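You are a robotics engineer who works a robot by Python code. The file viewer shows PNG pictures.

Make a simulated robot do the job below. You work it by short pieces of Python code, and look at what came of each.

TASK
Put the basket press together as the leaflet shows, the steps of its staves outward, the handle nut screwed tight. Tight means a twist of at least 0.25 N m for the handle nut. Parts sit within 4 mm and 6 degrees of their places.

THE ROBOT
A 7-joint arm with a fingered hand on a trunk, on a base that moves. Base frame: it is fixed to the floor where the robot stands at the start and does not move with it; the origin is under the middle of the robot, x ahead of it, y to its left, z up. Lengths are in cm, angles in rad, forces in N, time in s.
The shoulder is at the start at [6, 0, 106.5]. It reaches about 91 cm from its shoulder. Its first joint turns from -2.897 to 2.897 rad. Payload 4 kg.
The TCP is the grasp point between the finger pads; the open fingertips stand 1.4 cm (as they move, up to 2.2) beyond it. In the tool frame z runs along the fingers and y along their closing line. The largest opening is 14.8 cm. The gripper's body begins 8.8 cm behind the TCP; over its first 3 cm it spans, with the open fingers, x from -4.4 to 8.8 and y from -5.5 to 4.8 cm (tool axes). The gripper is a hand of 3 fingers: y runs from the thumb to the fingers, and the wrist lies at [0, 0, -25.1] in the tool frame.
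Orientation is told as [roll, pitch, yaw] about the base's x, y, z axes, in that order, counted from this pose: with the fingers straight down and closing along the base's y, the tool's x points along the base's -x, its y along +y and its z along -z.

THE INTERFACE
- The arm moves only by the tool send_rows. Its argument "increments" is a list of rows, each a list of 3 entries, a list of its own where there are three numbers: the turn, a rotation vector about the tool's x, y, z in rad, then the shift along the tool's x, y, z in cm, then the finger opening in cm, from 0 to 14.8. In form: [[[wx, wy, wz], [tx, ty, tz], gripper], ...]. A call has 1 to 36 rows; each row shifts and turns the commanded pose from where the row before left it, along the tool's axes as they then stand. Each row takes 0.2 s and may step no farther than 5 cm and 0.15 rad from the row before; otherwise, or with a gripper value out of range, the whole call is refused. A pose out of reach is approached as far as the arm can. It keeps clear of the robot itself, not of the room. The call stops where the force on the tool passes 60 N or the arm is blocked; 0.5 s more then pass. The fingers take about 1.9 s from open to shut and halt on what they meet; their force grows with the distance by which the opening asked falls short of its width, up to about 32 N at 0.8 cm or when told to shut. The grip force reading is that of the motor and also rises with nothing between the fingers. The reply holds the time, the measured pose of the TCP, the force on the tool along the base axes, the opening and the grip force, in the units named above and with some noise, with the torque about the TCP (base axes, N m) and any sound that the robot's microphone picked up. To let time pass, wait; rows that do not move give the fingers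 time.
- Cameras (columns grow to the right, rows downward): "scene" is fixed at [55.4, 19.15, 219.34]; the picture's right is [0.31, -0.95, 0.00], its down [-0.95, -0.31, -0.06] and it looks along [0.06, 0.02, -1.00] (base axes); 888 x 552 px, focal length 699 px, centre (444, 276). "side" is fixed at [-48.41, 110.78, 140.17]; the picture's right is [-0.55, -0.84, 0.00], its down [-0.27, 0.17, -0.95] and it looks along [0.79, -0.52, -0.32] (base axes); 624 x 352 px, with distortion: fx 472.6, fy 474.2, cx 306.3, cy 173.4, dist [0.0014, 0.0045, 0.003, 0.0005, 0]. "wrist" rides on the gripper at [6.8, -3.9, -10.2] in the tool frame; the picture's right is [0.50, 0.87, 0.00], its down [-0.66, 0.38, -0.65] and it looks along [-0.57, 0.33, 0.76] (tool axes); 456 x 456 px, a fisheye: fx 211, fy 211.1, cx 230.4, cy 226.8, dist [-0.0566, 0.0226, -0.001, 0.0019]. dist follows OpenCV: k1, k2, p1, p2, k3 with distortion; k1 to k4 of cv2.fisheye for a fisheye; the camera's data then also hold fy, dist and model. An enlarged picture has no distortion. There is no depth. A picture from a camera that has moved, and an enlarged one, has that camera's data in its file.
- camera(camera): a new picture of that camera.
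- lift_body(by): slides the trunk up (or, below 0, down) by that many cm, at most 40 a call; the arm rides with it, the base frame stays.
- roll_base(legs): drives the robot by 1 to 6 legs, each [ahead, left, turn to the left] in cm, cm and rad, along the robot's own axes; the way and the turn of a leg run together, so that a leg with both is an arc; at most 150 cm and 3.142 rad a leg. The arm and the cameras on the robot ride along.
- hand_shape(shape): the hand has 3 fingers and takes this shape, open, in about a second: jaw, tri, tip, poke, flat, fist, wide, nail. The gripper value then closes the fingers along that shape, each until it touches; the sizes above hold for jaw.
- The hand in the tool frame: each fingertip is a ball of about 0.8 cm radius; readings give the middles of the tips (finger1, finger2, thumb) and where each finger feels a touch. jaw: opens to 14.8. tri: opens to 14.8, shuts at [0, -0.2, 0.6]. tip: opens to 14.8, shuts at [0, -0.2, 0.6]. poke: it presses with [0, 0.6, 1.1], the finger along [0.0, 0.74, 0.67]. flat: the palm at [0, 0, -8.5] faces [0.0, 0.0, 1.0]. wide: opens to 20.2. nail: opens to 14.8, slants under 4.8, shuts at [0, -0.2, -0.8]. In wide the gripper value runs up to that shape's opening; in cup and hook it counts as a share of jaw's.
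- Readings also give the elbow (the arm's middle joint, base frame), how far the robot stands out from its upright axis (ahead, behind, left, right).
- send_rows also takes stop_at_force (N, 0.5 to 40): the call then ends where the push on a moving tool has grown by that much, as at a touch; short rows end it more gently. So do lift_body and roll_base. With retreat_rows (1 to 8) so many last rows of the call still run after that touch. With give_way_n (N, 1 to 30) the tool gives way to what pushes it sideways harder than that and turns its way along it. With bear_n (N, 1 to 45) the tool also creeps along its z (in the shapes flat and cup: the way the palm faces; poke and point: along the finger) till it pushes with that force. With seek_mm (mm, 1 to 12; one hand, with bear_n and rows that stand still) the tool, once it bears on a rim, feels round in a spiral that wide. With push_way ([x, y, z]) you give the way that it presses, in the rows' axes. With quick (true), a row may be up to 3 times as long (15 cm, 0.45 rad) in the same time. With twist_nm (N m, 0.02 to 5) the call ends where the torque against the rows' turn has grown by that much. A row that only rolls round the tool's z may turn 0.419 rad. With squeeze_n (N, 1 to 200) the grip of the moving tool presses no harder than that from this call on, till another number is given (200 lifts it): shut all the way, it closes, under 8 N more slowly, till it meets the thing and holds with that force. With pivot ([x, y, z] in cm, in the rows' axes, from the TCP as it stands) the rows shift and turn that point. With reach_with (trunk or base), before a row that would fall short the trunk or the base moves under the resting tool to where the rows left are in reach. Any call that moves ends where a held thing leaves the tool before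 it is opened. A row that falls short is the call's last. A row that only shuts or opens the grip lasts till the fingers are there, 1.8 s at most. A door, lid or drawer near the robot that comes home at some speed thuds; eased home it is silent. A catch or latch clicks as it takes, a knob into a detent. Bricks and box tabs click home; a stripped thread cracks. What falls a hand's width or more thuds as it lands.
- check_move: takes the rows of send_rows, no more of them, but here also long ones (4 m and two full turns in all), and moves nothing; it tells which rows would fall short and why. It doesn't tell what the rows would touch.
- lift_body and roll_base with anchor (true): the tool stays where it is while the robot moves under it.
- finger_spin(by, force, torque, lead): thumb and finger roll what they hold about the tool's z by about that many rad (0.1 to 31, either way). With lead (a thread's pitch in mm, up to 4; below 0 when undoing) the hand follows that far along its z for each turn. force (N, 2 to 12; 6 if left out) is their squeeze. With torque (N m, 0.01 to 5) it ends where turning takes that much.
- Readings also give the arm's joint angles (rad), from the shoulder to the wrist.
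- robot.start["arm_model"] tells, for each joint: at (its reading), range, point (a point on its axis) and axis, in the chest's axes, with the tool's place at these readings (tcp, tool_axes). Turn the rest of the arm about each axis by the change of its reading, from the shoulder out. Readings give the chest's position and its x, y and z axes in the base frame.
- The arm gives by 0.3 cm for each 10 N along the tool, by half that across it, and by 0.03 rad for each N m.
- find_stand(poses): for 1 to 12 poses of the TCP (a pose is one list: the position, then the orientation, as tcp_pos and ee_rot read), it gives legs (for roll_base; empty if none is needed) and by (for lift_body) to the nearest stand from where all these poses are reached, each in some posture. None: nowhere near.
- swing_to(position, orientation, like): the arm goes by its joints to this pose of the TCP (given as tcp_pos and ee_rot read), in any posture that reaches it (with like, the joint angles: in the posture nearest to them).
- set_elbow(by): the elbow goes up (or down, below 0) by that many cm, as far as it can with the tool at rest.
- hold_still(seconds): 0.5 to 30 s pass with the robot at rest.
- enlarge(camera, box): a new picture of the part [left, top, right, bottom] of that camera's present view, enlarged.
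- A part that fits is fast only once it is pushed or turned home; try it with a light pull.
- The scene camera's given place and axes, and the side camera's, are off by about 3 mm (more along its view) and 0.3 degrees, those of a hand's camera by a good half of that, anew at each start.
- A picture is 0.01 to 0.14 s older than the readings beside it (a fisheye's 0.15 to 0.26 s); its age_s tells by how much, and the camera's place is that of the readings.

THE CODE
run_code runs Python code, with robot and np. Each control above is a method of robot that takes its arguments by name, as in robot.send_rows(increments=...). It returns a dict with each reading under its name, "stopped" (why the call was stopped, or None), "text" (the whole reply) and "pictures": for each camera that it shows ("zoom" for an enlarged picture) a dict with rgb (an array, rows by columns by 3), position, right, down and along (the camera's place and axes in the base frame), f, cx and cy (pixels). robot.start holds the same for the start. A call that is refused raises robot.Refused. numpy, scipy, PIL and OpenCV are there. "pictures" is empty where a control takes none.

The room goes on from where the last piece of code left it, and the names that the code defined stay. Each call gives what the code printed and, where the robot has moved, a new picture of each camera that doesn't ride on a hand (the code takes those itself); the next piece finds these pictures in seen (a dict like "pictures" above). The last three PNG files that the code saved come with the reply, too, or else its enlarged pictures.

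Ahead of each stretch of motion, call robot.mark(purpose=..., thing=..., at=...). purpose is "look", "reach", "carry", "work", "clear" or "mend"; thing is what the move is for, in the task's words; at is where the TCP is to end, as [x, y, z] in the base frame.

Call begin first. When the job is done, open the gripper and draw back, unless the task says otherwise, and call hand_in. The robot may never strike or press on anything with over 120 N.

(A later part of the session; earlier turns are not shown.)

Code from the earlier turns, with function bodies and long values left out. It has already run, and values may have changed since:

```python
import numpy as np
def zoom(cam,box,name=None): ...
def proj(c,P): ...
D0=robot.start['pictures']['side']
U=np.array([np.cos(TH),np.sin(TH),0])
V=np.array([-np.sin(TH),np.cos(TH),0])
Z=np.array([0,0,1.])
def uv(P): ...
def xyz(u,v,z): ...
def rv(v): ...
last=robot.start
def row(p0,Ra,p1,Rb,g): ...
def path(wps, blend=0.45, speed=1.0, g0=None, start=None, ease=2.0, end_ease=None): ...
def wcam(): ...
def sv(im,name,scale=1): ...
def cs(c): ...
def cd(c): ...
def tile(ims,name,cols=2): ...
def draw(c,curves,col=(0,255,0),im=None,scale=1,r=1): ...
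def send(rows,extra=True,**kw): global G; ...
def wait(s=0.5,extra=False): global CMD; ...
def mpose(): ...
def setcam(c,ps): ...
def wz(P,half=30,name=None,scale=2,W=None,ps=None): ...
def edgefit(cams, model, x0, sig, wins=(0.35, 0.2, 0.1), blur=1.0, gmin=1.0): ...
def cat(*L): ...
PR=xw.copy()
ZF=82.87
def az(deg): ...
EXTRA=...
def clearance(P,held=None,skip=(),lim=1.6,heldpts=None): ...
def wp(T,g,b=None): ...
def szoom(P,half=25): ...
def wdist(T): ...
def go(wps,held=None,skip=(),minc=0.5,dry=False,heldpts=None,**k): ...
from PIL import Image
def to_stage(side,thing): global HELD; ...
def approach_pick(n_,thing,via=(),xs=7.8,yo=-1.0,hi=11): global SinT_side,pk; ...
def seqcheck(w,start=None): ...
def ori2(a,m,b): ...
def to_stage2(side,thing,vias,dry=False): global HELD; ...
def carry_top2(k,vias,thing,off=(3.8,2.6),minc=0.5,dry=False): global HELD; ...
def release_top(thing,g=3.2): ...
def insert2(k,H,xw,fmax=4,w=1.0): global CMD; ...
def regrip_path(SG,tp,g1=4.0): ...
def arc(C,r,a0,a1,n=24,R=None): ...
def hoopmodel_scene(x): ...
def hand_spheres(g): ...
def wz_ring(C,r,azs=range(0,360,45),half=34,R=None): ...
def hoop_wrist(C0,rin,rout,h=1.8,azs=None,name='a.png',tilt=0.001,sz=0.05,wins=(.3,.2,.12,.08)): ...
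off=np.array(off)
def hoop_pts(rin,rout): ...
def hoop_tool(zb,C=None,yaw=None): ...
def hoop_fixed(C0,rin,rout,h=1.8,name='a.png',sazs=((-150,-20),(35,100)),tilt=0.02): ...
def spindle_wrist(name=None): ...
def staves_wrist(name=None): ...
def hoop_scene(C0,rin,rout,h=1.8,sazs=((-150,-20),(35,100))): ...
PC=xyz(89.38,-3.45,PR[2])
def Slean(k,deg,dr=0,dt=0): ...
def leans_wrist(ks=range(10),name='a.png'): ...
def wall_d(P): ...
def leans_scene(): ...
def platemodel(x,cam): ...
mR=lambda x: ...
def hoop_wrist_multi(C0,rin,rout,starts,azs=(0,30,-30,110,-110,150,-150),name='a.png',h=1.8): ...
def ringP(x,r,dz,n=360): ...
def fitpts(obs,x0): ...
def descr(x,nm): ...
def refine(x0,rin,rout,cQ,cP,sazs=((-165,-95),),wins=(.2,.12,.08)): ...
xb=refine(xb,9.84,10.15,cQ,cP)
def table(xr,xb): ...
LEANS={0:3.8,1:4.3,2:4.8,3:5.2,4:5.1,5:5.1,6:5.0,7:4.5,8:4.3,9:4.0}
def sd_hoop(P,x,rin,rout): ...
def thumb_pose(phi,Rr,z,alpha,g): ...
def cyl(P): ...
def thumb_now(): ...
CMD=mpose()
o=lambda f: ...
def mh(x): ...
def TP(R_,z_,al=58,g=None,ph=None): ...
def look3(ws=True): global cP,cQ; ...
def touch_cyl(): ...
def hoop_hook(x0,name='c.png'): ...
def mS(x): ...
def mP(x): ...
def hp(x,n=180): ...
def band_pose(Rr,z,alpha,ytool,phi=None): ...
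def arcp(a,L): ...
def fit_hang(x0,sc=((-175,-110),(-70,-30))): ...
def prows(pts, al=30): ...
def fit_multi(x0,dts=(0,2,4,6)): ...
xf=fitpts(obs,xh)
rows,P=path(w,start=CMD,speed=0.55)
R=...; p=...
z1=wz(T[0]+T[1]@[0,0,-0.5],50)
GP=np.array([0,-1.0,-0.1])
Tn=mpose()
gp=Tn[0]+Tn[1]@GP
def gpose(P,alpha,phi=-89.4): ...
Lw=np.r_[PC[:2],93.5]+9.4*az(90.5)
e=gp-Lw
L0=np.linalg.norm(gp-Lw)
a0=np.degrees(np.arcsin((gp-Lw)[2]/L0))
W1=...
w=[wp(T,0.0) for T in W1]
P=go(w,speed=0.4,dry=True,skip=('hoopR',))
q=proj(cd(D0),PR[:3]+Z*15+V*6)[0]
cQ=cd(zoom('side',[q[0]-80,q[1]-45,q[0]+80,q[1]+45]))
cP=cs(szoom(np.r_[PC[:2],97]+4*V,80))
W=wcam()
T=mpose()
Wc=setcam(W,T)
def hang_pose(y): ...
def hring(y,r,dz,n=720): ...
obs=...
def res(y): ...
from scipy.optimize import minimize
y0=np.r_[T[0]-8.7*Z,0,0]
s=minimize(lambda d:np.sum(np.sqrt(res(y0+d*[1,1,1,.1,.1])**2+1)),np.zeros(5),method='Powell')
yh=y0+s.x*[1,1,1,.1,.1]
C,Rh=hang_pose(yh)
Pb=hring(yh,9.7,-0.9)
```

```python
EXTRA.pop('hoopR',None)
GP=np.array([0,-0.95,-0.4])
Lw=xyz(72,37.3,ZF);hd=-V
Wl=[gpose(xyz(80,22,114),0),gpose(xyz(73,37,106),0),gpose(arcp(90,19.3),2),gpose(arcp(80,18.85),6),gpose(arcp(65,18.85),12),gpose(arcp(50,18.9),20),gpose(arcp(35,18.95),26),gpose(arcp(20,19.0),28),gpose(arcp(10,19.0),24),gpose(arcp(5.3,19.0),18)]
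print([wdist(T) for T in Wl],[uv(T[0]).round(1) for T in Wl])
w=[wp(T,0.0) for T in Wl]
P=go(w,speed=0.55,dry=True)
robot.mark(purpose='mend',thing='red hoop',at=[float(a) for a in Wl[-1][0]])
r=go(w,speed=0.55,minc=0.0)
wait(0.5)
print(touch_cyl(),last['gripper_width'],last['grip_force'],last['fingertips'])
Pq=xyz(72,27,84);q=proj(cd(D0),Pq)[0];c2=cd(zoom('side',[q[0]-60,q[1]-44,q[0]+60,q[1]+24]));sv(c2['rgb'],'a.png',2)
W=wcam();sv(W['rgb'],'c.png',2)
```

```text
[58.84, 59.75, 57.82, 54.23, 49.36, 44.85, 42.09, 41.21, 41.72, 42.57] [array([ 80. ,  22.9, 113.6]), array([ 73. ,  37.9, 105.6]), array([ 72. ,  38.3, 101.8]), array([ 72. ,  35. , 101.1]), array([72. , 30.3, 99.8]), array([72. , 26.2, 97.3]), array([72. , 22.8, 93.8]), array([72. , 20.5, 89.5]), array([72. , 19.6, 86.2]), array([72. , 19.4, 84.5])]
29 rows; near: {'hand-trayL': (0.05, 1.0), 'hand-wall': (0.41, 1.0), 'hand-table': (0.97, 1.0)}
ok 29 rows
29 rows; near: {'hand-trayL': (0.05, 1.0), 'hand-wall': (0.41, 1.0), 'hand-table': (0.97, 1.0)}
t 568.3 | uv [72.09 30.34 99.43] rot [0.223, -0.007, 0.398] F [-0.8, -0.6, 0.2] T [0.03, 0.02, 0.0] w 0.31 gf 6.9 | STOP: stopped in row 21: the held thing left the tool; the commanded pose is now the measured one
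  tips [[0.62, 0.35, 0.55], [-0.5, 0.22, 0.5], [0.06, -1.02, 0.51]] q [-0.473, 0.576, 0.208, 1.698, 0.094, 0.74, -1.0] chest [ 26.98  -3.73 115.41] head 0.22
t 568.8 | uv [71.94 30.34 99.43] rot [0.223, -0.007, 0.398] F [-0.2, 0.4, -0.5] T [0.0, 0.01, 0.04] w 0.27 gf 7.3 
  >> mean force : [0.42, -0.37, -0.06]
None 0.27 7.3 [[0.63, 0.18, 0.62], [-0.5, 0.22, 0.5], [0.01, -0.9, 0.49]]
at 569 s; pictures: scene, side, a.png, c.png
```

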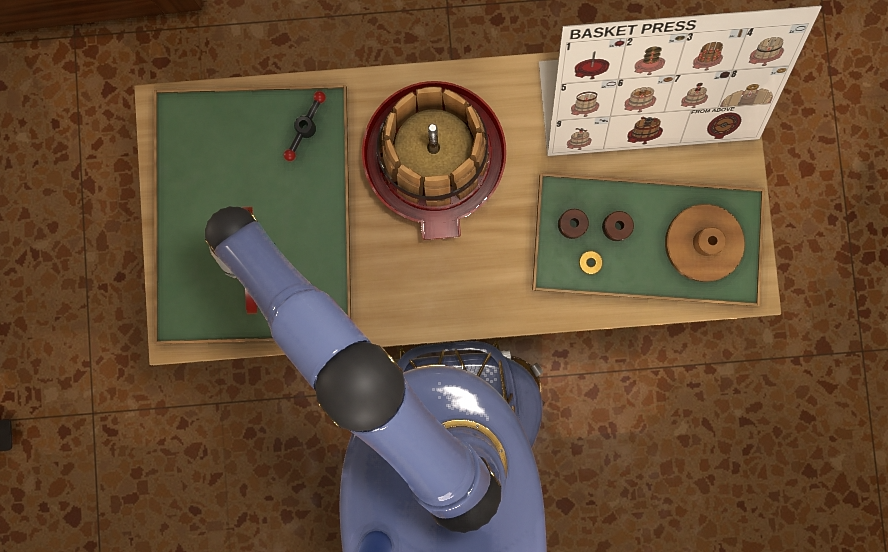

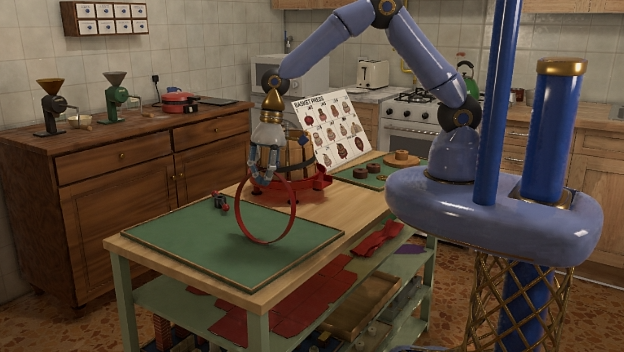

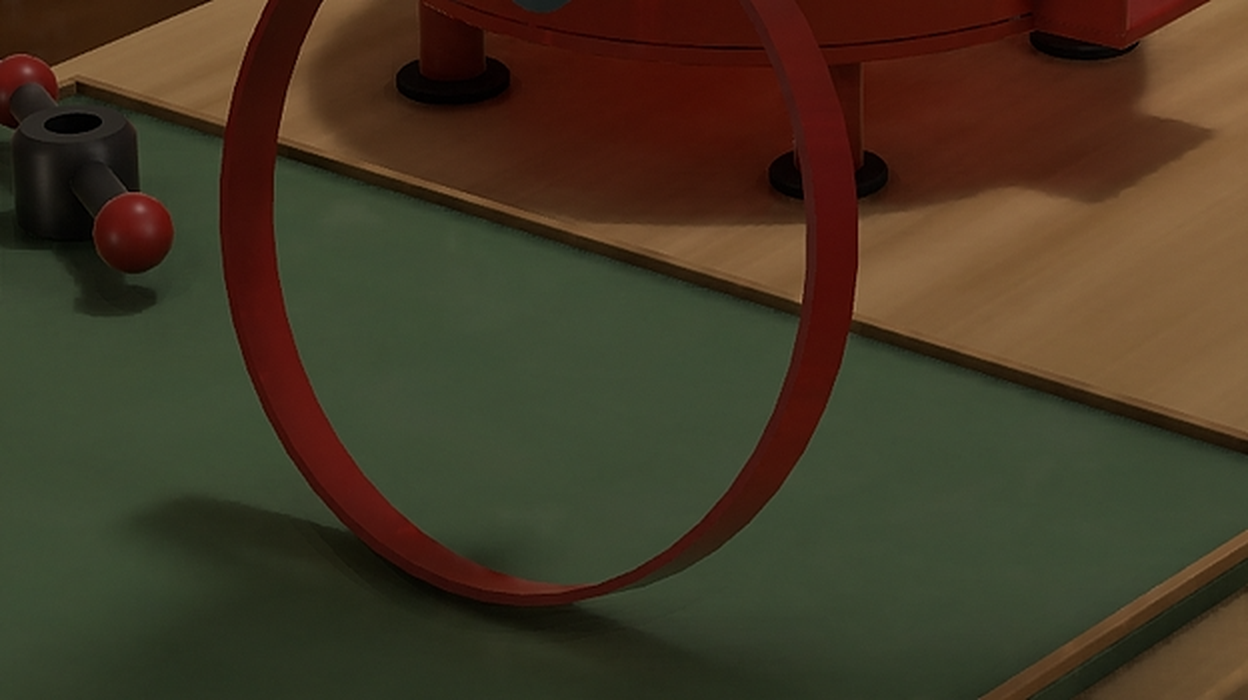

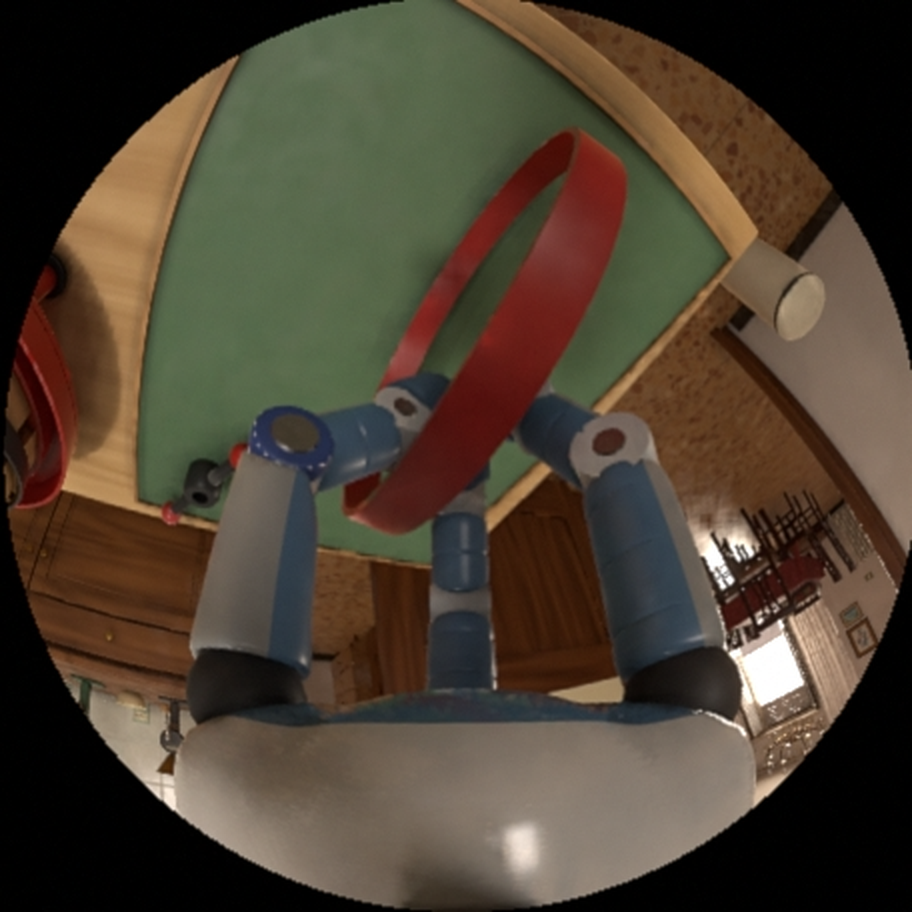

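```python
T=mpose();Wc=setcam(W,T)
q=proj(cd(D0),xyz(72,30,93))[0];c3=cd(zoom('side',[q[0]-90,q[1]-50,q[0]+90,q[1]+51]))
obs=[(c2,2,9.70,0.9,[(221,210),(236,330),(290,460),(380,558),(480,600),(245,40)]),
     (c2,2,9.70,-0.9,[(857,230),(845,360),(790,485),(700,560),(830,70)]),
     (c2,2,9.385,0.9,[(807,230),(795,360),(745,480)]),
     (c2,2,9.385,-0.9,[(274,210),(290,335),(340,455),(285,70)]),
     (Wc,2,9.70,0.9,[(627,185),(605,280),(555,380),(470,485)]),(Wc,2,9.70,-0.9,[(545,225),(490,320),(420,415),(375,485)])]
y0=np.r_[xyz(72,31,ZF+9.7),0,0];s=minimize(lambda d:np.sum(np.sqrt(res(y0+d*[1,1,1,.1,.1])**2+1)),np.zeros(5),method='Powell');yh=y0+s.x*[1,1,1,.1,.1]
C,Rh=hang_pose(yh);print(res(yh).round(1),uv(C),uv(Rh[:,2]),np.degrees(yh[3:]))
for dz in (-.9,.9):
    Pb=hring(yh,9.7,dz);print('lowest',uv(Pb[Pb[:,2].argmin()]))
    Pt=hring(yh,9.385,dz);print('top in tool',T[1].T@(Pt[Pt[:,2].argmax()]-T[0]))
Image.fromarray(draw(c3,[hring(yh,9.7,0.9,60),hring(yh,9.7,-0.9,60)])).resize((1248,700)).save('a.png')
```

```text
[1.8 1.5 0.3 0.8 0.6 2.  2.  0.5 2.5 1.  0.4 1.1 1.  3.3 1.2 0.3 3.2 3.6 0.2 2.  3.2 0.3 0.3 0.8 5.8 4.3] [71.43 31.49 92.4 ] [0.   0.97 0.26] [-14.99  -0.26]
lowest [71.43 33.13 82.79]
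top in tool [ 0.64 -1.69 -2.19]
lowest [71.43 34.87 83.26]
top in tool [ 0.61  0.1  -2.26]
at 569 s; pictures: a.png
```

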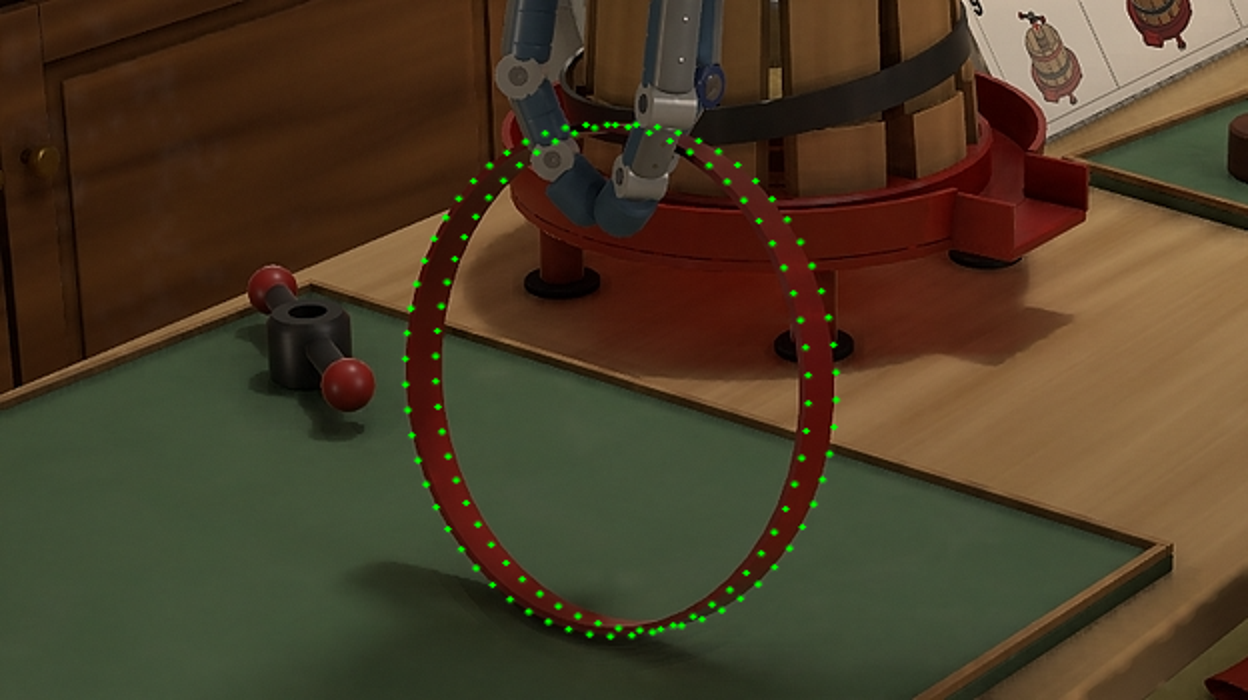

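```python
GP=np.array([0,-1.0,-0.3]);hd=-V
def arc2(vf,a,L): return xyz(71.6,vf,ZF)+L*(hd*np.cos(np.radians(a))+Z*np.sin(np.radians(a)))
Wl=[gpose(arc2(33.1,60,18.0),18),gpose(arc2(33.1,46,18.6),23),gpose(arc2(33.3,32,18.9),27),gpose(arc2(35.3,20,19.0),28),gpose(arc2(38.0,10,19.0),24),gpose(arc2(39.0,5.3,19.0),18)]
print([uv(T[0]).round(1) for T in Wl])
w=[wp(T,0.0,0.3) for T in Wl]
robot.mark(purpose='mend',thing='red hoop',at=[float(a) for a in Wl[-1][0]])
r=go(w,speed=0.5,minc=0.0)
wait(0.5)
print(touch_cyl(),last['gripper_width'],last['grip_force'],last['fingertips'])
Pq=xyz(72,27,84);q=proj(cd(D0),Pq)[0];c2=cd(zoom('side',[q[0]-60,q[1]-44,q[0]+60,q[1]+24]));sv(c2['rgb'],'a.png',2)
W=wcam();sv(W['rgb'],'c.png',2)
```

```text
[array([71.6, 25.1, 98.5]), array([71.6, 21.2, 96.4]), array([71.6, 18.3, 93.1]), array([71.6, 18.5, 89.6]), array([71.6, 20.3, 86.3]), array([71.6, 21.1, 84.6])]
13 rows; near: {'hand-trayL': (0.16, 1.0), 'hand-table': (1.08, 1.0), 'hand-wall': (1.36, 1.0)}
t 571.7 | uv [71.53 20.98 84.65] rot [0.314, 0.0, 0.405] F [0.1, 0.8, 0.0] T [0.01, 0.0, 0.02] w 0.34 gf 7.3 
  tips [[0.64, 0.16, 0.53], [-0.5, 0.22, 0.5], [0.01, -0.9, 0.49]] q [-0.178, 0.801, 0.283, 1.962, 0.316, 0.3, -1.51] chest [ 26.99  -3.76 115.41] head 0.22
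  >> touch : [None, [-2.69, 0.52, -1.91], None]
   at [71.55 20.96 84.65] meas-cmd [-0.03 -0.16  0.  ] [ 1. -1.  3.] mrad
t 572.2 | uv [71.53 21.   84.66] rot [0.313, -0.001, 0.405] F [-0.9, -0.9, -0.7] T [-0.01, 0.0, 0.02] w 0.28 gf 7.6 
  >> mean force : [-0.23, 0.01, 0.21]
  >> touch : [None, [-2.75, 0.49, -1.88], None]
[None, array([ 28.64, 121.78,  86.61]), None] 0.28 7.6 [[0.64, 0.16, 0.53], [-0.5, 0.22, 0.5], [0.01, -0.9, 0.49]]
at 572 s; pictures: scene, side, a.png, c.png
```

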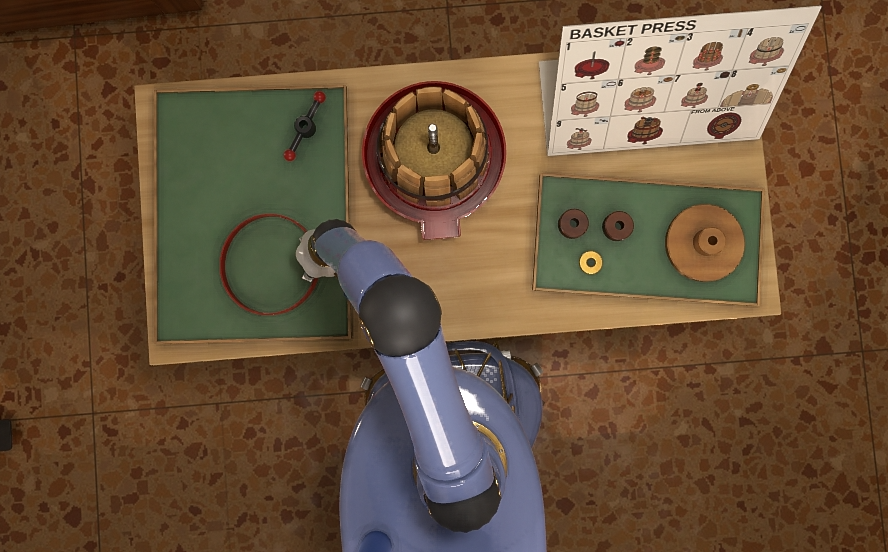

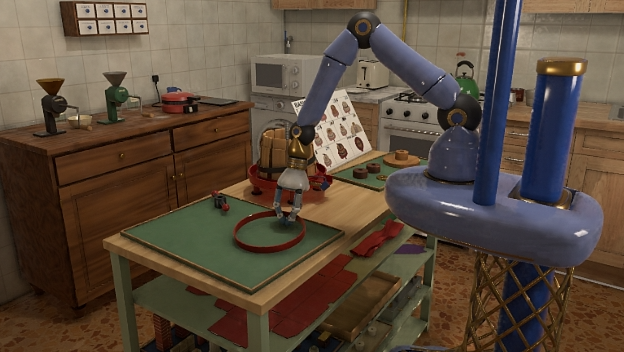

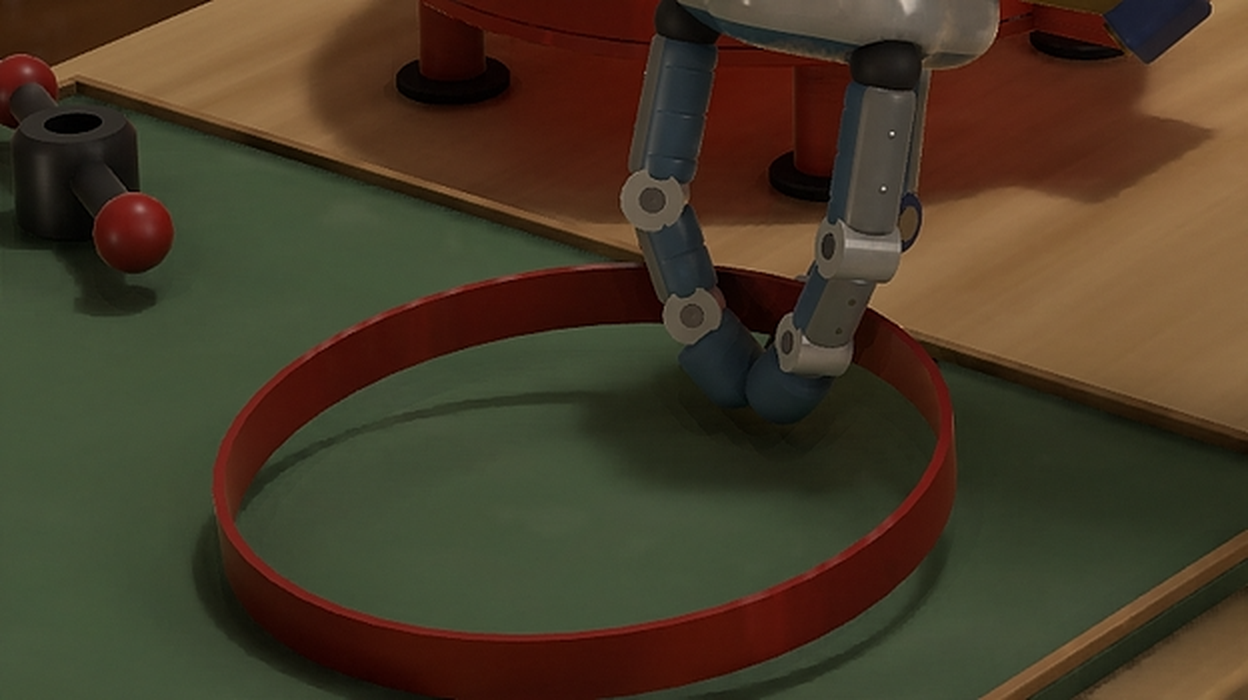

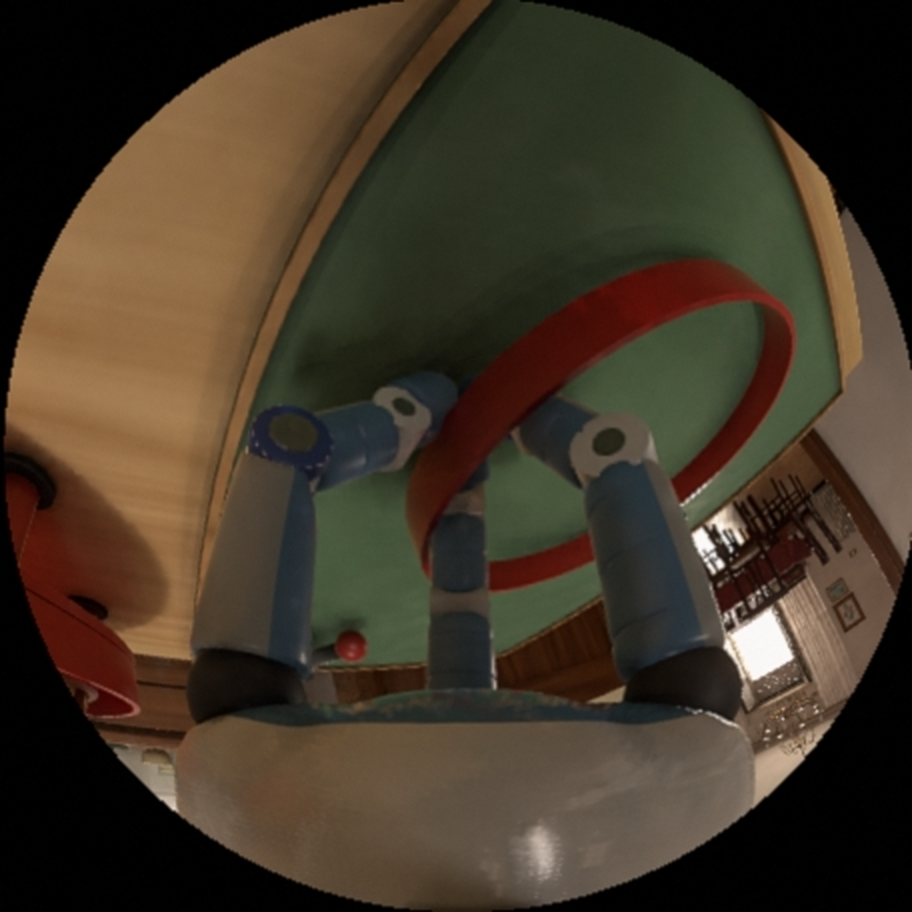

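```python
p0=mpose()[0]
def vpose(P,alpha,phi=-89.4): return (np.array(P),thumb_pose(phi,0,0,alpha,0)[1])
seq=[(vpose(xyz(71.55,20.9,84.6),11),1.2),(vpose(xyz(71.55,20.8,84.55),4),2.4),(vpose(xyz(71.55,20.7,84.5),0),3.6),(vpose(xyz(71.55,20.7,84.5),0),4.6),(vpose(xyz(71.55,20.7,84.5),0),5.2)]
p,R=CMD;rows=[]
for T,g_ in seq: rows.append(row(p,R,T[0],T[1],g_));p,R=T
robot.mark(purpose='clear',thing='red hoop',at=[float(a) for a in p])
r=send(rows,squeeze_n=12);wait(0.5)
print(touch_cyl(),last['gripper_width'],last['grip_force'],last['fingertips'])
Pq=xyz(72,27,84);q=proj(cd(D0),Pq)[0];c2=cd(zoom('side',[q[0]-60,q[1]-38,q[0]+60,q[1]+30]));sv(c2['rgb'],'a.png',2)
W=wcam();sv(W['rgb'],'c.png',2)
look3(False)
```

```text
t 574.2 | uv [71.56 20.73 84.65] rot [-0.007, 0.002, 0.406] F [0.3, 0.1, -0.8] T [-0.01, 0.03, 0.06] w 5.17 gf 0.0 
  tips [[3.02, 1.71, 0.61], [-2.84, 1.75, 0.59], [-0.02, -3.37, 0.61]] q [-0.675, 0.812, -0.143, 1.824, 0.197, 0.524, -1.175] chest [ 26.99  -3.74 115.39] head 0.22
  >> mean force : [0.0, 0.12, -0.24]
   at [71.61 20.7  84.62] meas-cmd [ 0.06 -0.    0.12] [-7.  1.  3.] mrad
t 574.7 | uv [71.56 20.73 84.65] rot [-0.007, 0.002, 0.406] F [-0.4, -0.1, -0.5] T [0.01, 0.03, -0.01] w 5.17 gf 0.0 
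  >> mean force : [0.07, 0.13, 0.15]
None 5.17 0.0 [[3.02, 1.71, 0.61], [-2.84, 1.75, 0.59], [-0.02, -3.37, 0.61]]
at 575 s; pictures: scene, side, c.png, a.png, b.png
```

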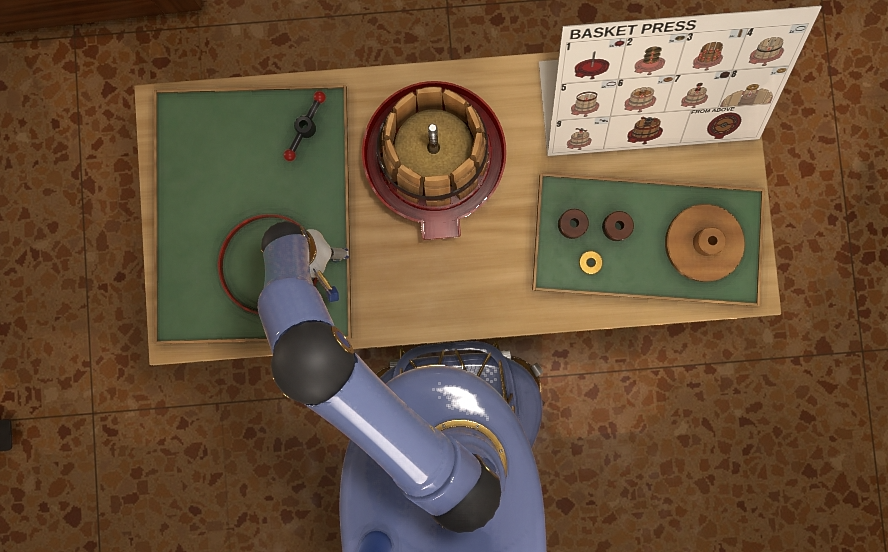

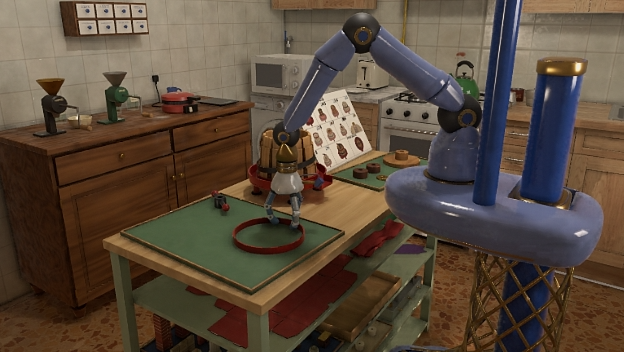

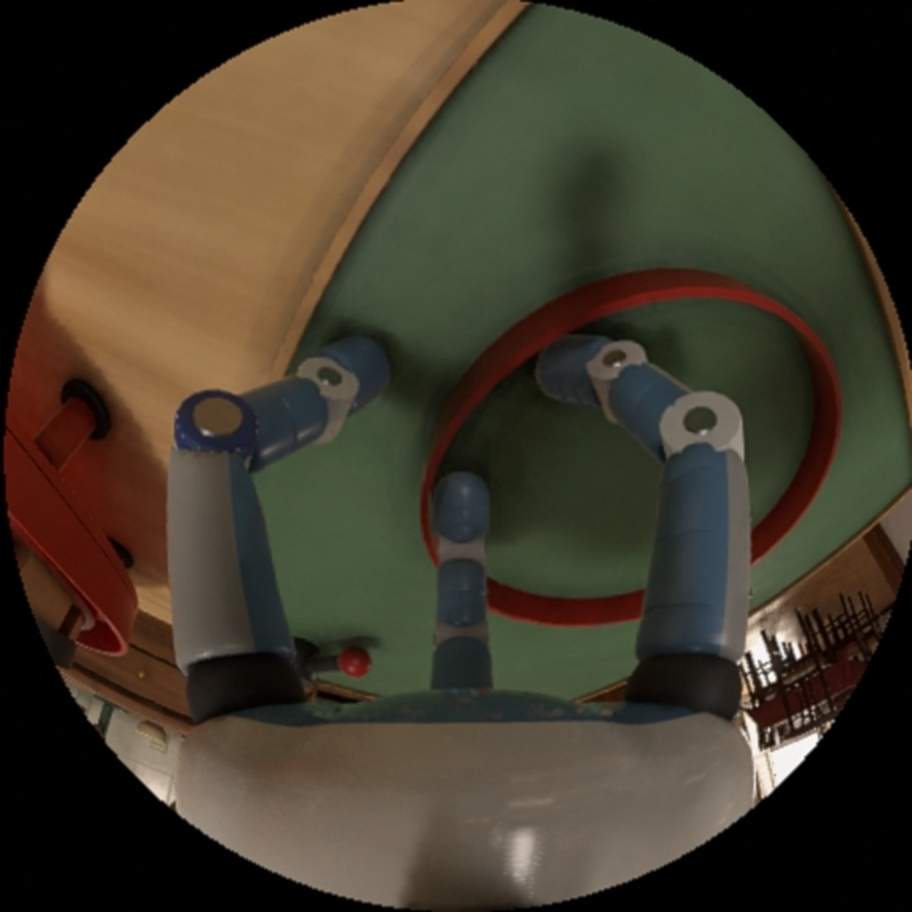

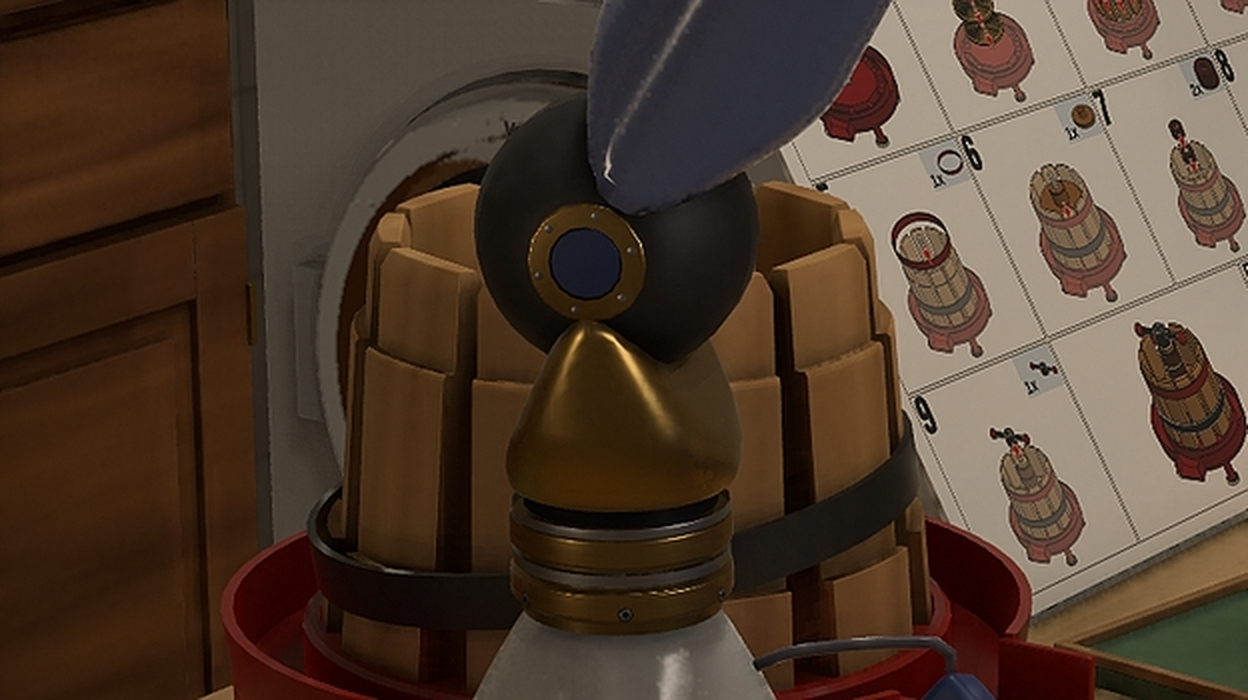

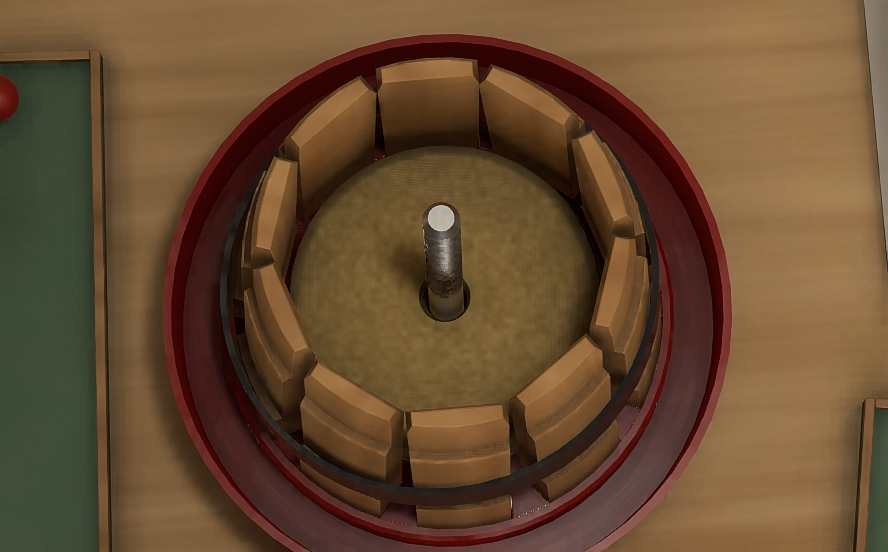

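```python
LEANS.update(dict(enumerate([3.2,3.2,4.4,4.4,4.3,4.4,4.0,4.0,3.4,3.1])))
def mB(x):
    R=rv(np.r_[x[3:5],0]);C=x[:3];return cat(arc(C,9.84,90,275,70,R),arc(C,10.15,90,275,70,R))
x,e,n=edgefit([cP],mB,xb,[.3,.3,.001,1e-4,1e-4],wins=(.15,.1,.07));print(e,n);descr(x,'black now');descr(xb,'black before');xb=x
Image.fromarray(draw(cP,[mB(x)[0]])).save('a.png')
# red hoop on the tray
cH=cs(szoom(xyz(71.5,29.5,84.6),70))
def mR(x): return cat(arc(x,9.385,10,170,50),arc(x,9.7,10,170,50))
best=sorted([(lambda o:(o[1],tuple(o[0])))(edgefit([cH],mR,xyz(u_,v_,ZF+1.8),[1,1,.001],wins=(.5,.3,.15,.08))) for u_ in (70.5,71.5) for v_ in (29,30,31)]);HR=np.array(best[0][1]);print(best[0][0],uv(HR))
Image.fromarray(draw(cH,[mR(HR)[0]])).save('b.png')
EXTRA['hoopR']=lambda P:sd_hoop(P,np.r_[HR,0,0],9.385,9.70)
def tipz(g):
    rho=g/2+0.8;return 0.6 if rho<=8.2 else -8.6+np.sqrt(10.2**2-(rho-3.8)**2)
def thumb_pose(phi,Rr,z,alpha,g):
    n=az(phi);a=np.radians(alpha);zt=-Z*np.cos(a)-n*np.sin(a);yt=-n*np.cos(a)+Z*np.sin(a);R=np.c_[np.cross(yt,zt),yt,zt]
    return (np.r_[PC[:2],z]+Rr*n-R@[0,-(g/2+0.8),tipz(g)],R)
PH=90.6;GK=17.5
c=np.array([cyl(p) for p in ringP(xb,10.15,-1.8)]);print(c[np.argmin(abs(c[:,1]-PH))])
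p0,R0_=mpose()
Rw=lambda phi,al:thumb_pose(phi,0,0,al,0)[1]
w=[(p0+5*Z,Rw(-95,0),5.4,0.4),(xyz(75,20,96),Rw(-150,5),9,0.45),(xyz(82,16,102),Rw(150,30),14,0.45),wp(TP(18.5,94.0,60,17.5,100),17.5,0.45),wp(TP(14.5,92.3,68),17.5,0.45),wp(TP(11.9,91.05,68),17.5)]
print([wdist(a[:2]) for a in w])
P=go(w,speed=0.9,dry=True)
for R_,z_ in ((10.45,90.7),(10.45,93.2)): T=TP(R_,z_,68);print(wdist(T),clearance([(*T,17.5)]*2,lim=1.5))
```

```text
0.003 140
black now bottom centre offset [0.25 0.17] z 92.48 tilt 8.8 low side az 33.6
black before bottom centre offset [0.21 0.2 ] z 92.48 tilt 8.8 low side az 33.6
0.004 [71.17 30.09 84.67]
[10.28 90.14 91.64]
[45.7, 46.41, 46.91, 61.28, 65.89, 64.7]
31 rows; near: {'hand-table': (1.58, 0.01), 'hand-trayL': (0.66, 0.01), 'hand-wall': (0.72, 0.01), 'hand-hoopR': (0.11, 0.02), 'hand-pan': (0.44, 1.0), 'hand-hoopB': (0.93, 1.0), 'hand-base': (1.28, 1.0), 'hand-st7': (1.25, 1.0), 'hand-st8': (1.29, 1.0)}
ok 31 rows
64.05 {('hand', 'base'): (0.51, 1.0), ('hand', 'hoopB'): (0.02, 1.0), ('hand', 'st6'): (1.11, 0.25), ('hand', 'st7'): (0.16, 1.0), ('hand', 'st8'): (0.26, 1.0), ('hand', 'st9'): (0.95, 1.0), ('hand', 'pan'): (0.51, 0.25)}
63.85 {('hand', 'hoopB'): (-0.73, 0.25), ('hand', 'st7'): (0.37, 0.25), ('hand', 'st8'): (0.42, 1.0)}
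at 575 s; pictures: scene, side, a.png, b.png
```

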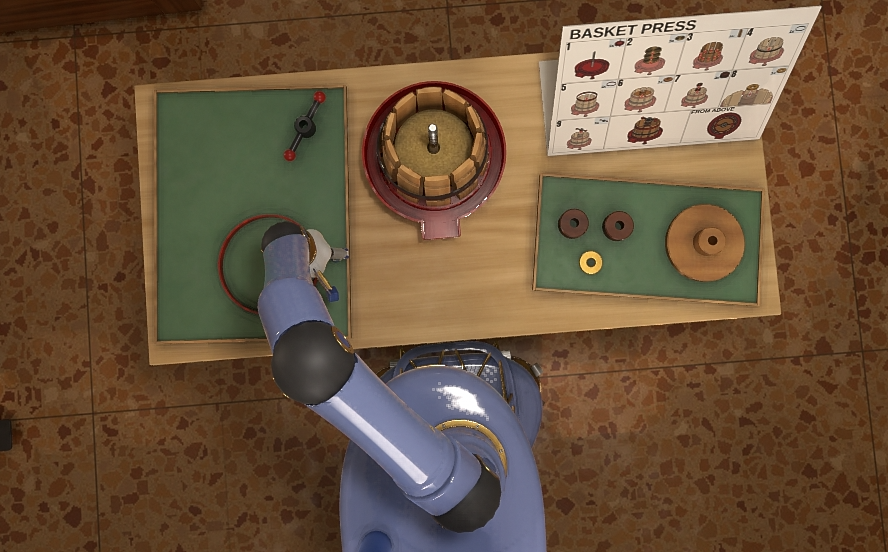

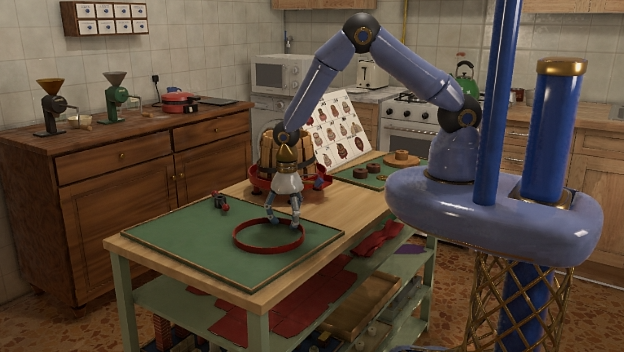

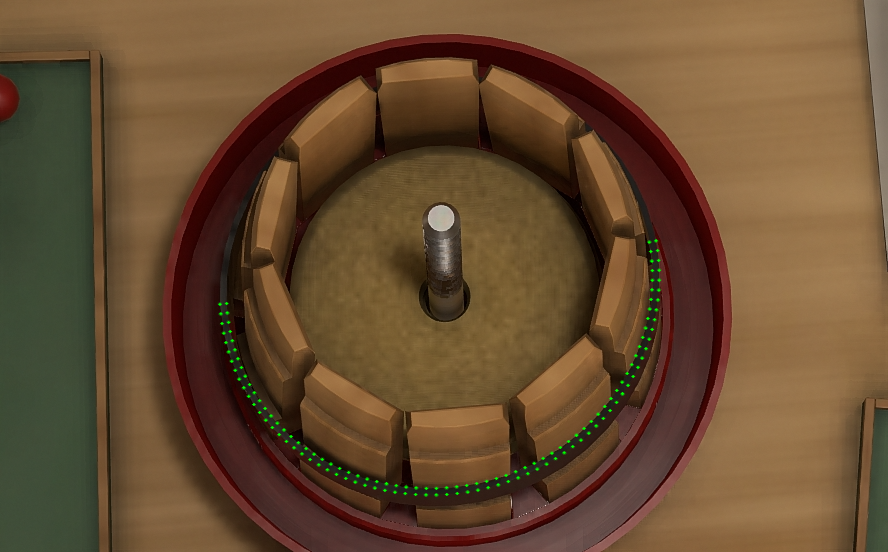

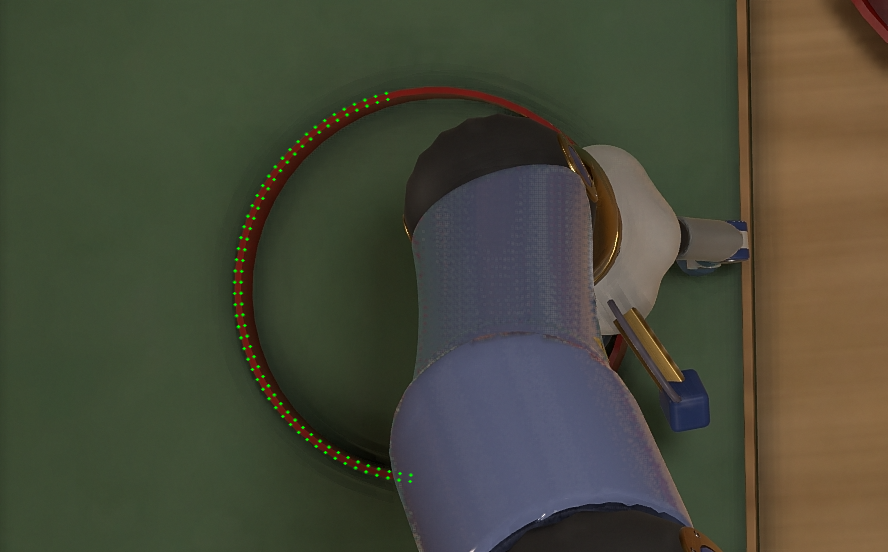

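```python
w=[(p0+5*Z+0.4*V,Rw(-90,0),5.2,0.35),(xyz(75,20,96),Rw(-150,5),9,0.45),(xyz(82,16,102),Rw(150,30),14,0.45),wp(TP(18.0,94.0,58,17.5,101),17.5,0.45),wp(TP(14.2,92.3,66,17.5,92),17.5,0.45),wp(TP(11.9,91.15,68),17.5)]
print([wdist(a[:2]) for a in w])
robot.mark(purpose='mend',thing='black hoop',at=[float(a) for a in w[-1][0]])
r=go(w,speed=0.9,minc=0.05,end_ease=3)
wait(0.5)
T=mpose();print([cyl(T[0]+T[1]@np.array(t)) for t in last['fingertips']],touch_cyl(),last['fingertips'])
look3()
```

```text
[45.92, 46.41, 46.91, 60.22, 64.66, 64.69]
32 rows; near: {'hand-table': (1.58, 0.01), 'hand-trayL': (0.66, 0.01), 'hand-wall': (0.74, 0.01), 'hand-hoopR': (0.17, 0.01), 'hand-pan': (0.52, 1.0), 'hand-hoopB': (0.9, 1.0), 'hand-base': (1.36, 1.0), 'hand-st7': (1.26, 1.0), 'hand-st8': (1.29, 1.0)}
t 581.6 | uv [89.13  4.62 99.81] rot [1.187, -0.004, -2.742] F [-0.8, 0.5, 0.1] T [0.0, 0.0, 0.01] w 17.49 gf 0.1 
  tips [[8.21, 4.81, -0.14], [-8.26, 4.77, -0.3], [-0.02, -9.51, -0.19]] q [-0.838, 1.606, -1.375, 0.675, 0.274, 1.667, 1.77] chest [ 26.99  -3.74 115.41] head 0.22
   at [89.11  4.62 99.88] meas-cmd [-0.19 -0.09 -0.06] [-1.  3. -4.] mrad
t 582.1 | uv [89.16  4.63 99.77] rot [1.186, -0.004, -2.742] F [0.4, 0.0, -0.6] T [-0.04, -0.01, 0.0] w 17.49 gf 0.0 
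  >> mean force : [-0.12, 0.36, 0.36]
[array([ 10.27,  38.95, 104.33]), array([ 10.69, 142.5 , 104.4 ]), array([11.82, 91.54, 91.1 ])] None [[8.21, 4.81, -0.14], [-8.26, 4.77, -0.3], [-0.02, -9.51, -0.19]]
at 582 s; pictures: scene, side, a.png, b.png, c.png
```

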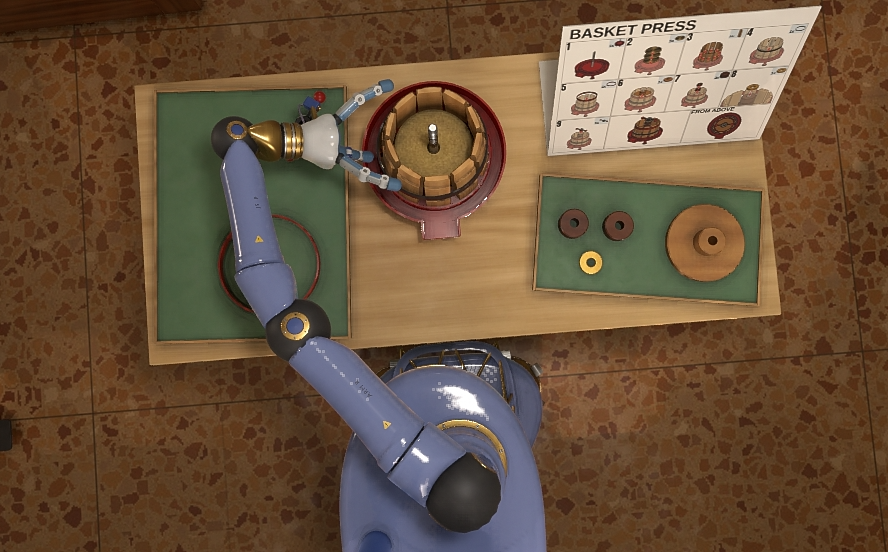

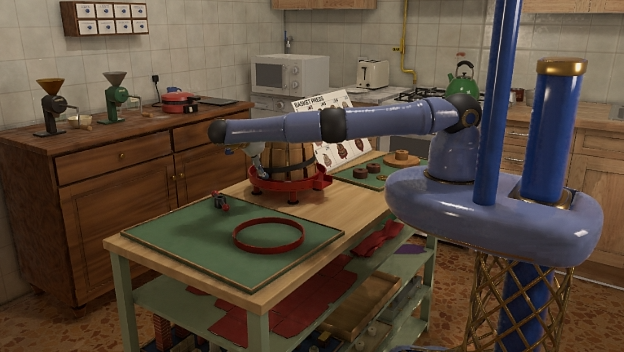

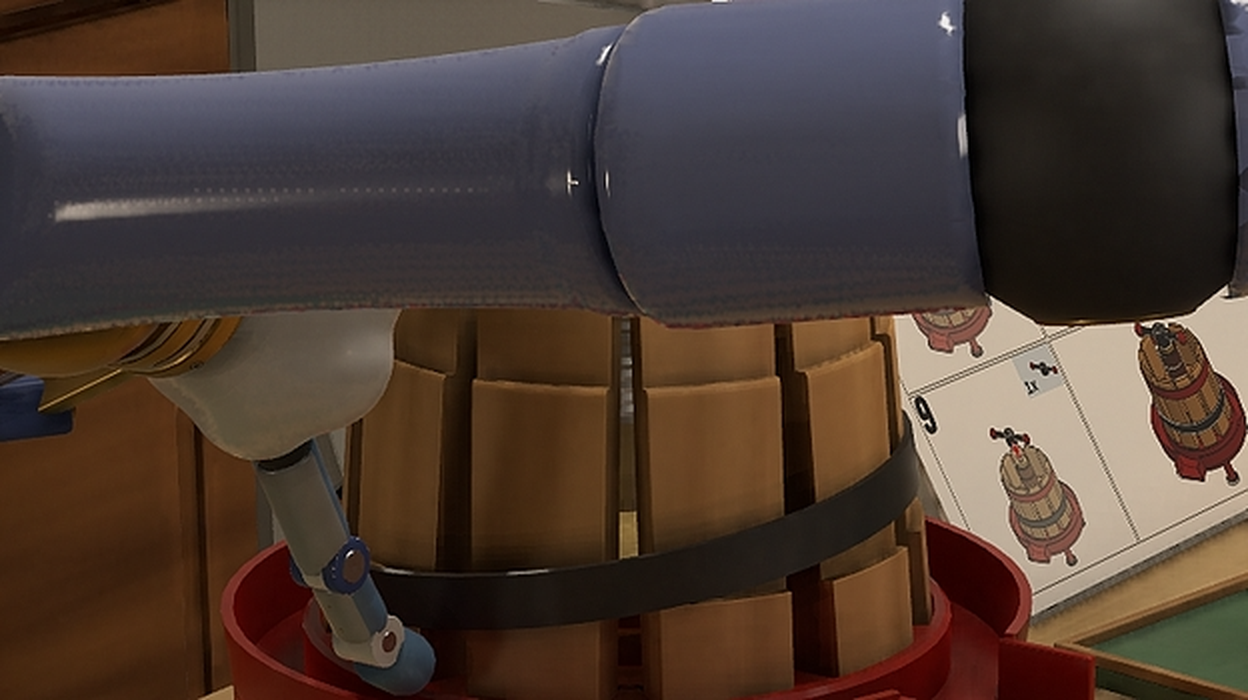

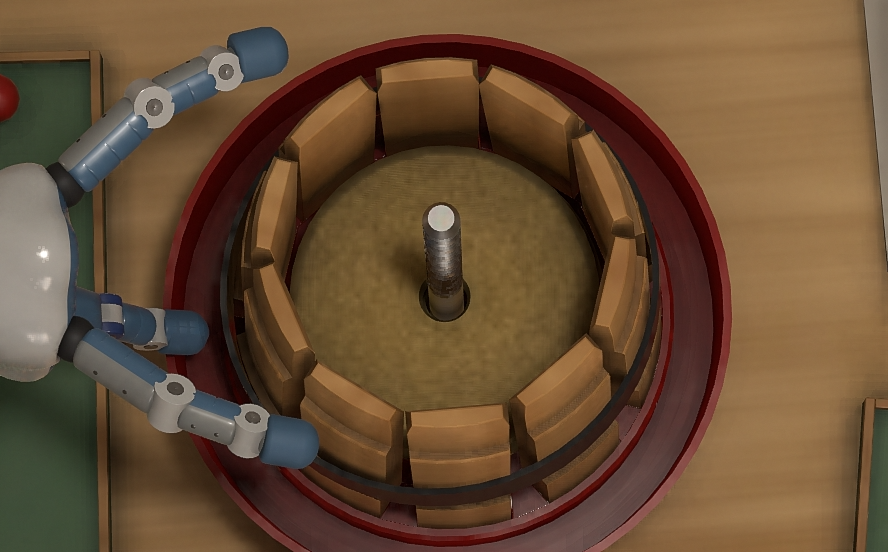

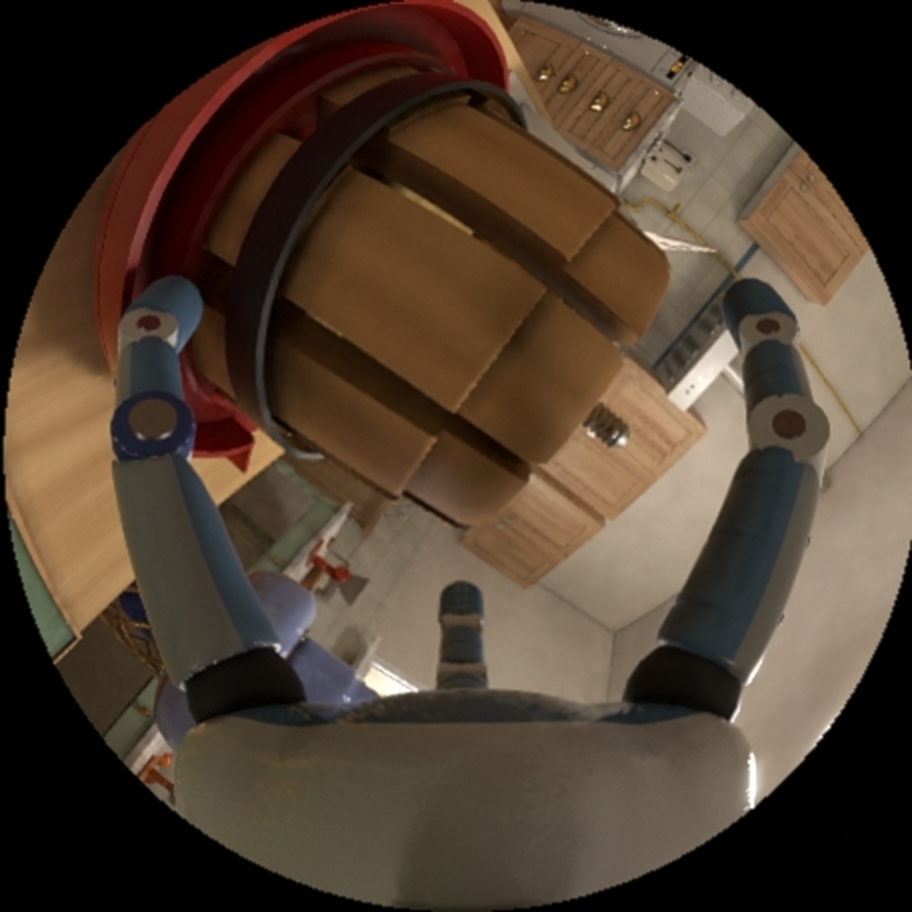

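```python
ps=mpose();Pg=np.r_[PC[:2],91.8]+10.1*az(85)
z1=wz(Pg,55,ps=ps);z2=wz(np.r_[PC[:2],92]+10.1*az(50),55,ps=ps)
def mW(x):
    R=rv(np.r_[x[3:5],0]);C=x[:3];B=C-1.8*R[:,2];return cat(arc(B,10.15,25,88,30,R),arc(C,10.15,20,115,40,R),arc(C,9.84,20,115,40,R))
xw,e,n=edgefit([z1,z2],mW,xb,[.2,.2,.2,.01,.01],wins=(.2,.12,.08));print(e,n);descr(xw,'wrist')
c=np.array([cyl(p) for p in ringP(xw,10.15,-1.8)]);print(c[np.argmin(abs(c[:,1]-PH))])
def edges(k):
    S=Slean(k,LEANS[k],off[k][2]*.5,off[k][1]);return np.array([S[0]+S[1]@[x_,s*2.2,1.88] for s in (1,-1) for x_ in np.linspace(1,4.8,8)])
tile([draw(z_,[mW(xw)[0],edges(7),edges(8)]) for z_ in (z1,z2)],'a.png',2)
print([cyl(p) for p in edges(7)[[7,15]]],[cyl(p) for p in edges(8)[[7,15]]])
```

```text
0.003 173
wrist bottom centre offset [0.21 0.11] z 92.47 tilt 9.2 low side az 35.1
[10.22 90.37 91.57]
[array([ 9.83, 95.52, 92.49]), array([  9.81, 121.41,  92.49])] [array([ 9.92, 59.29, 92.47]), array([ 9.88, 84.97, 92.47])]
at 582 s; pictures: a.png
```

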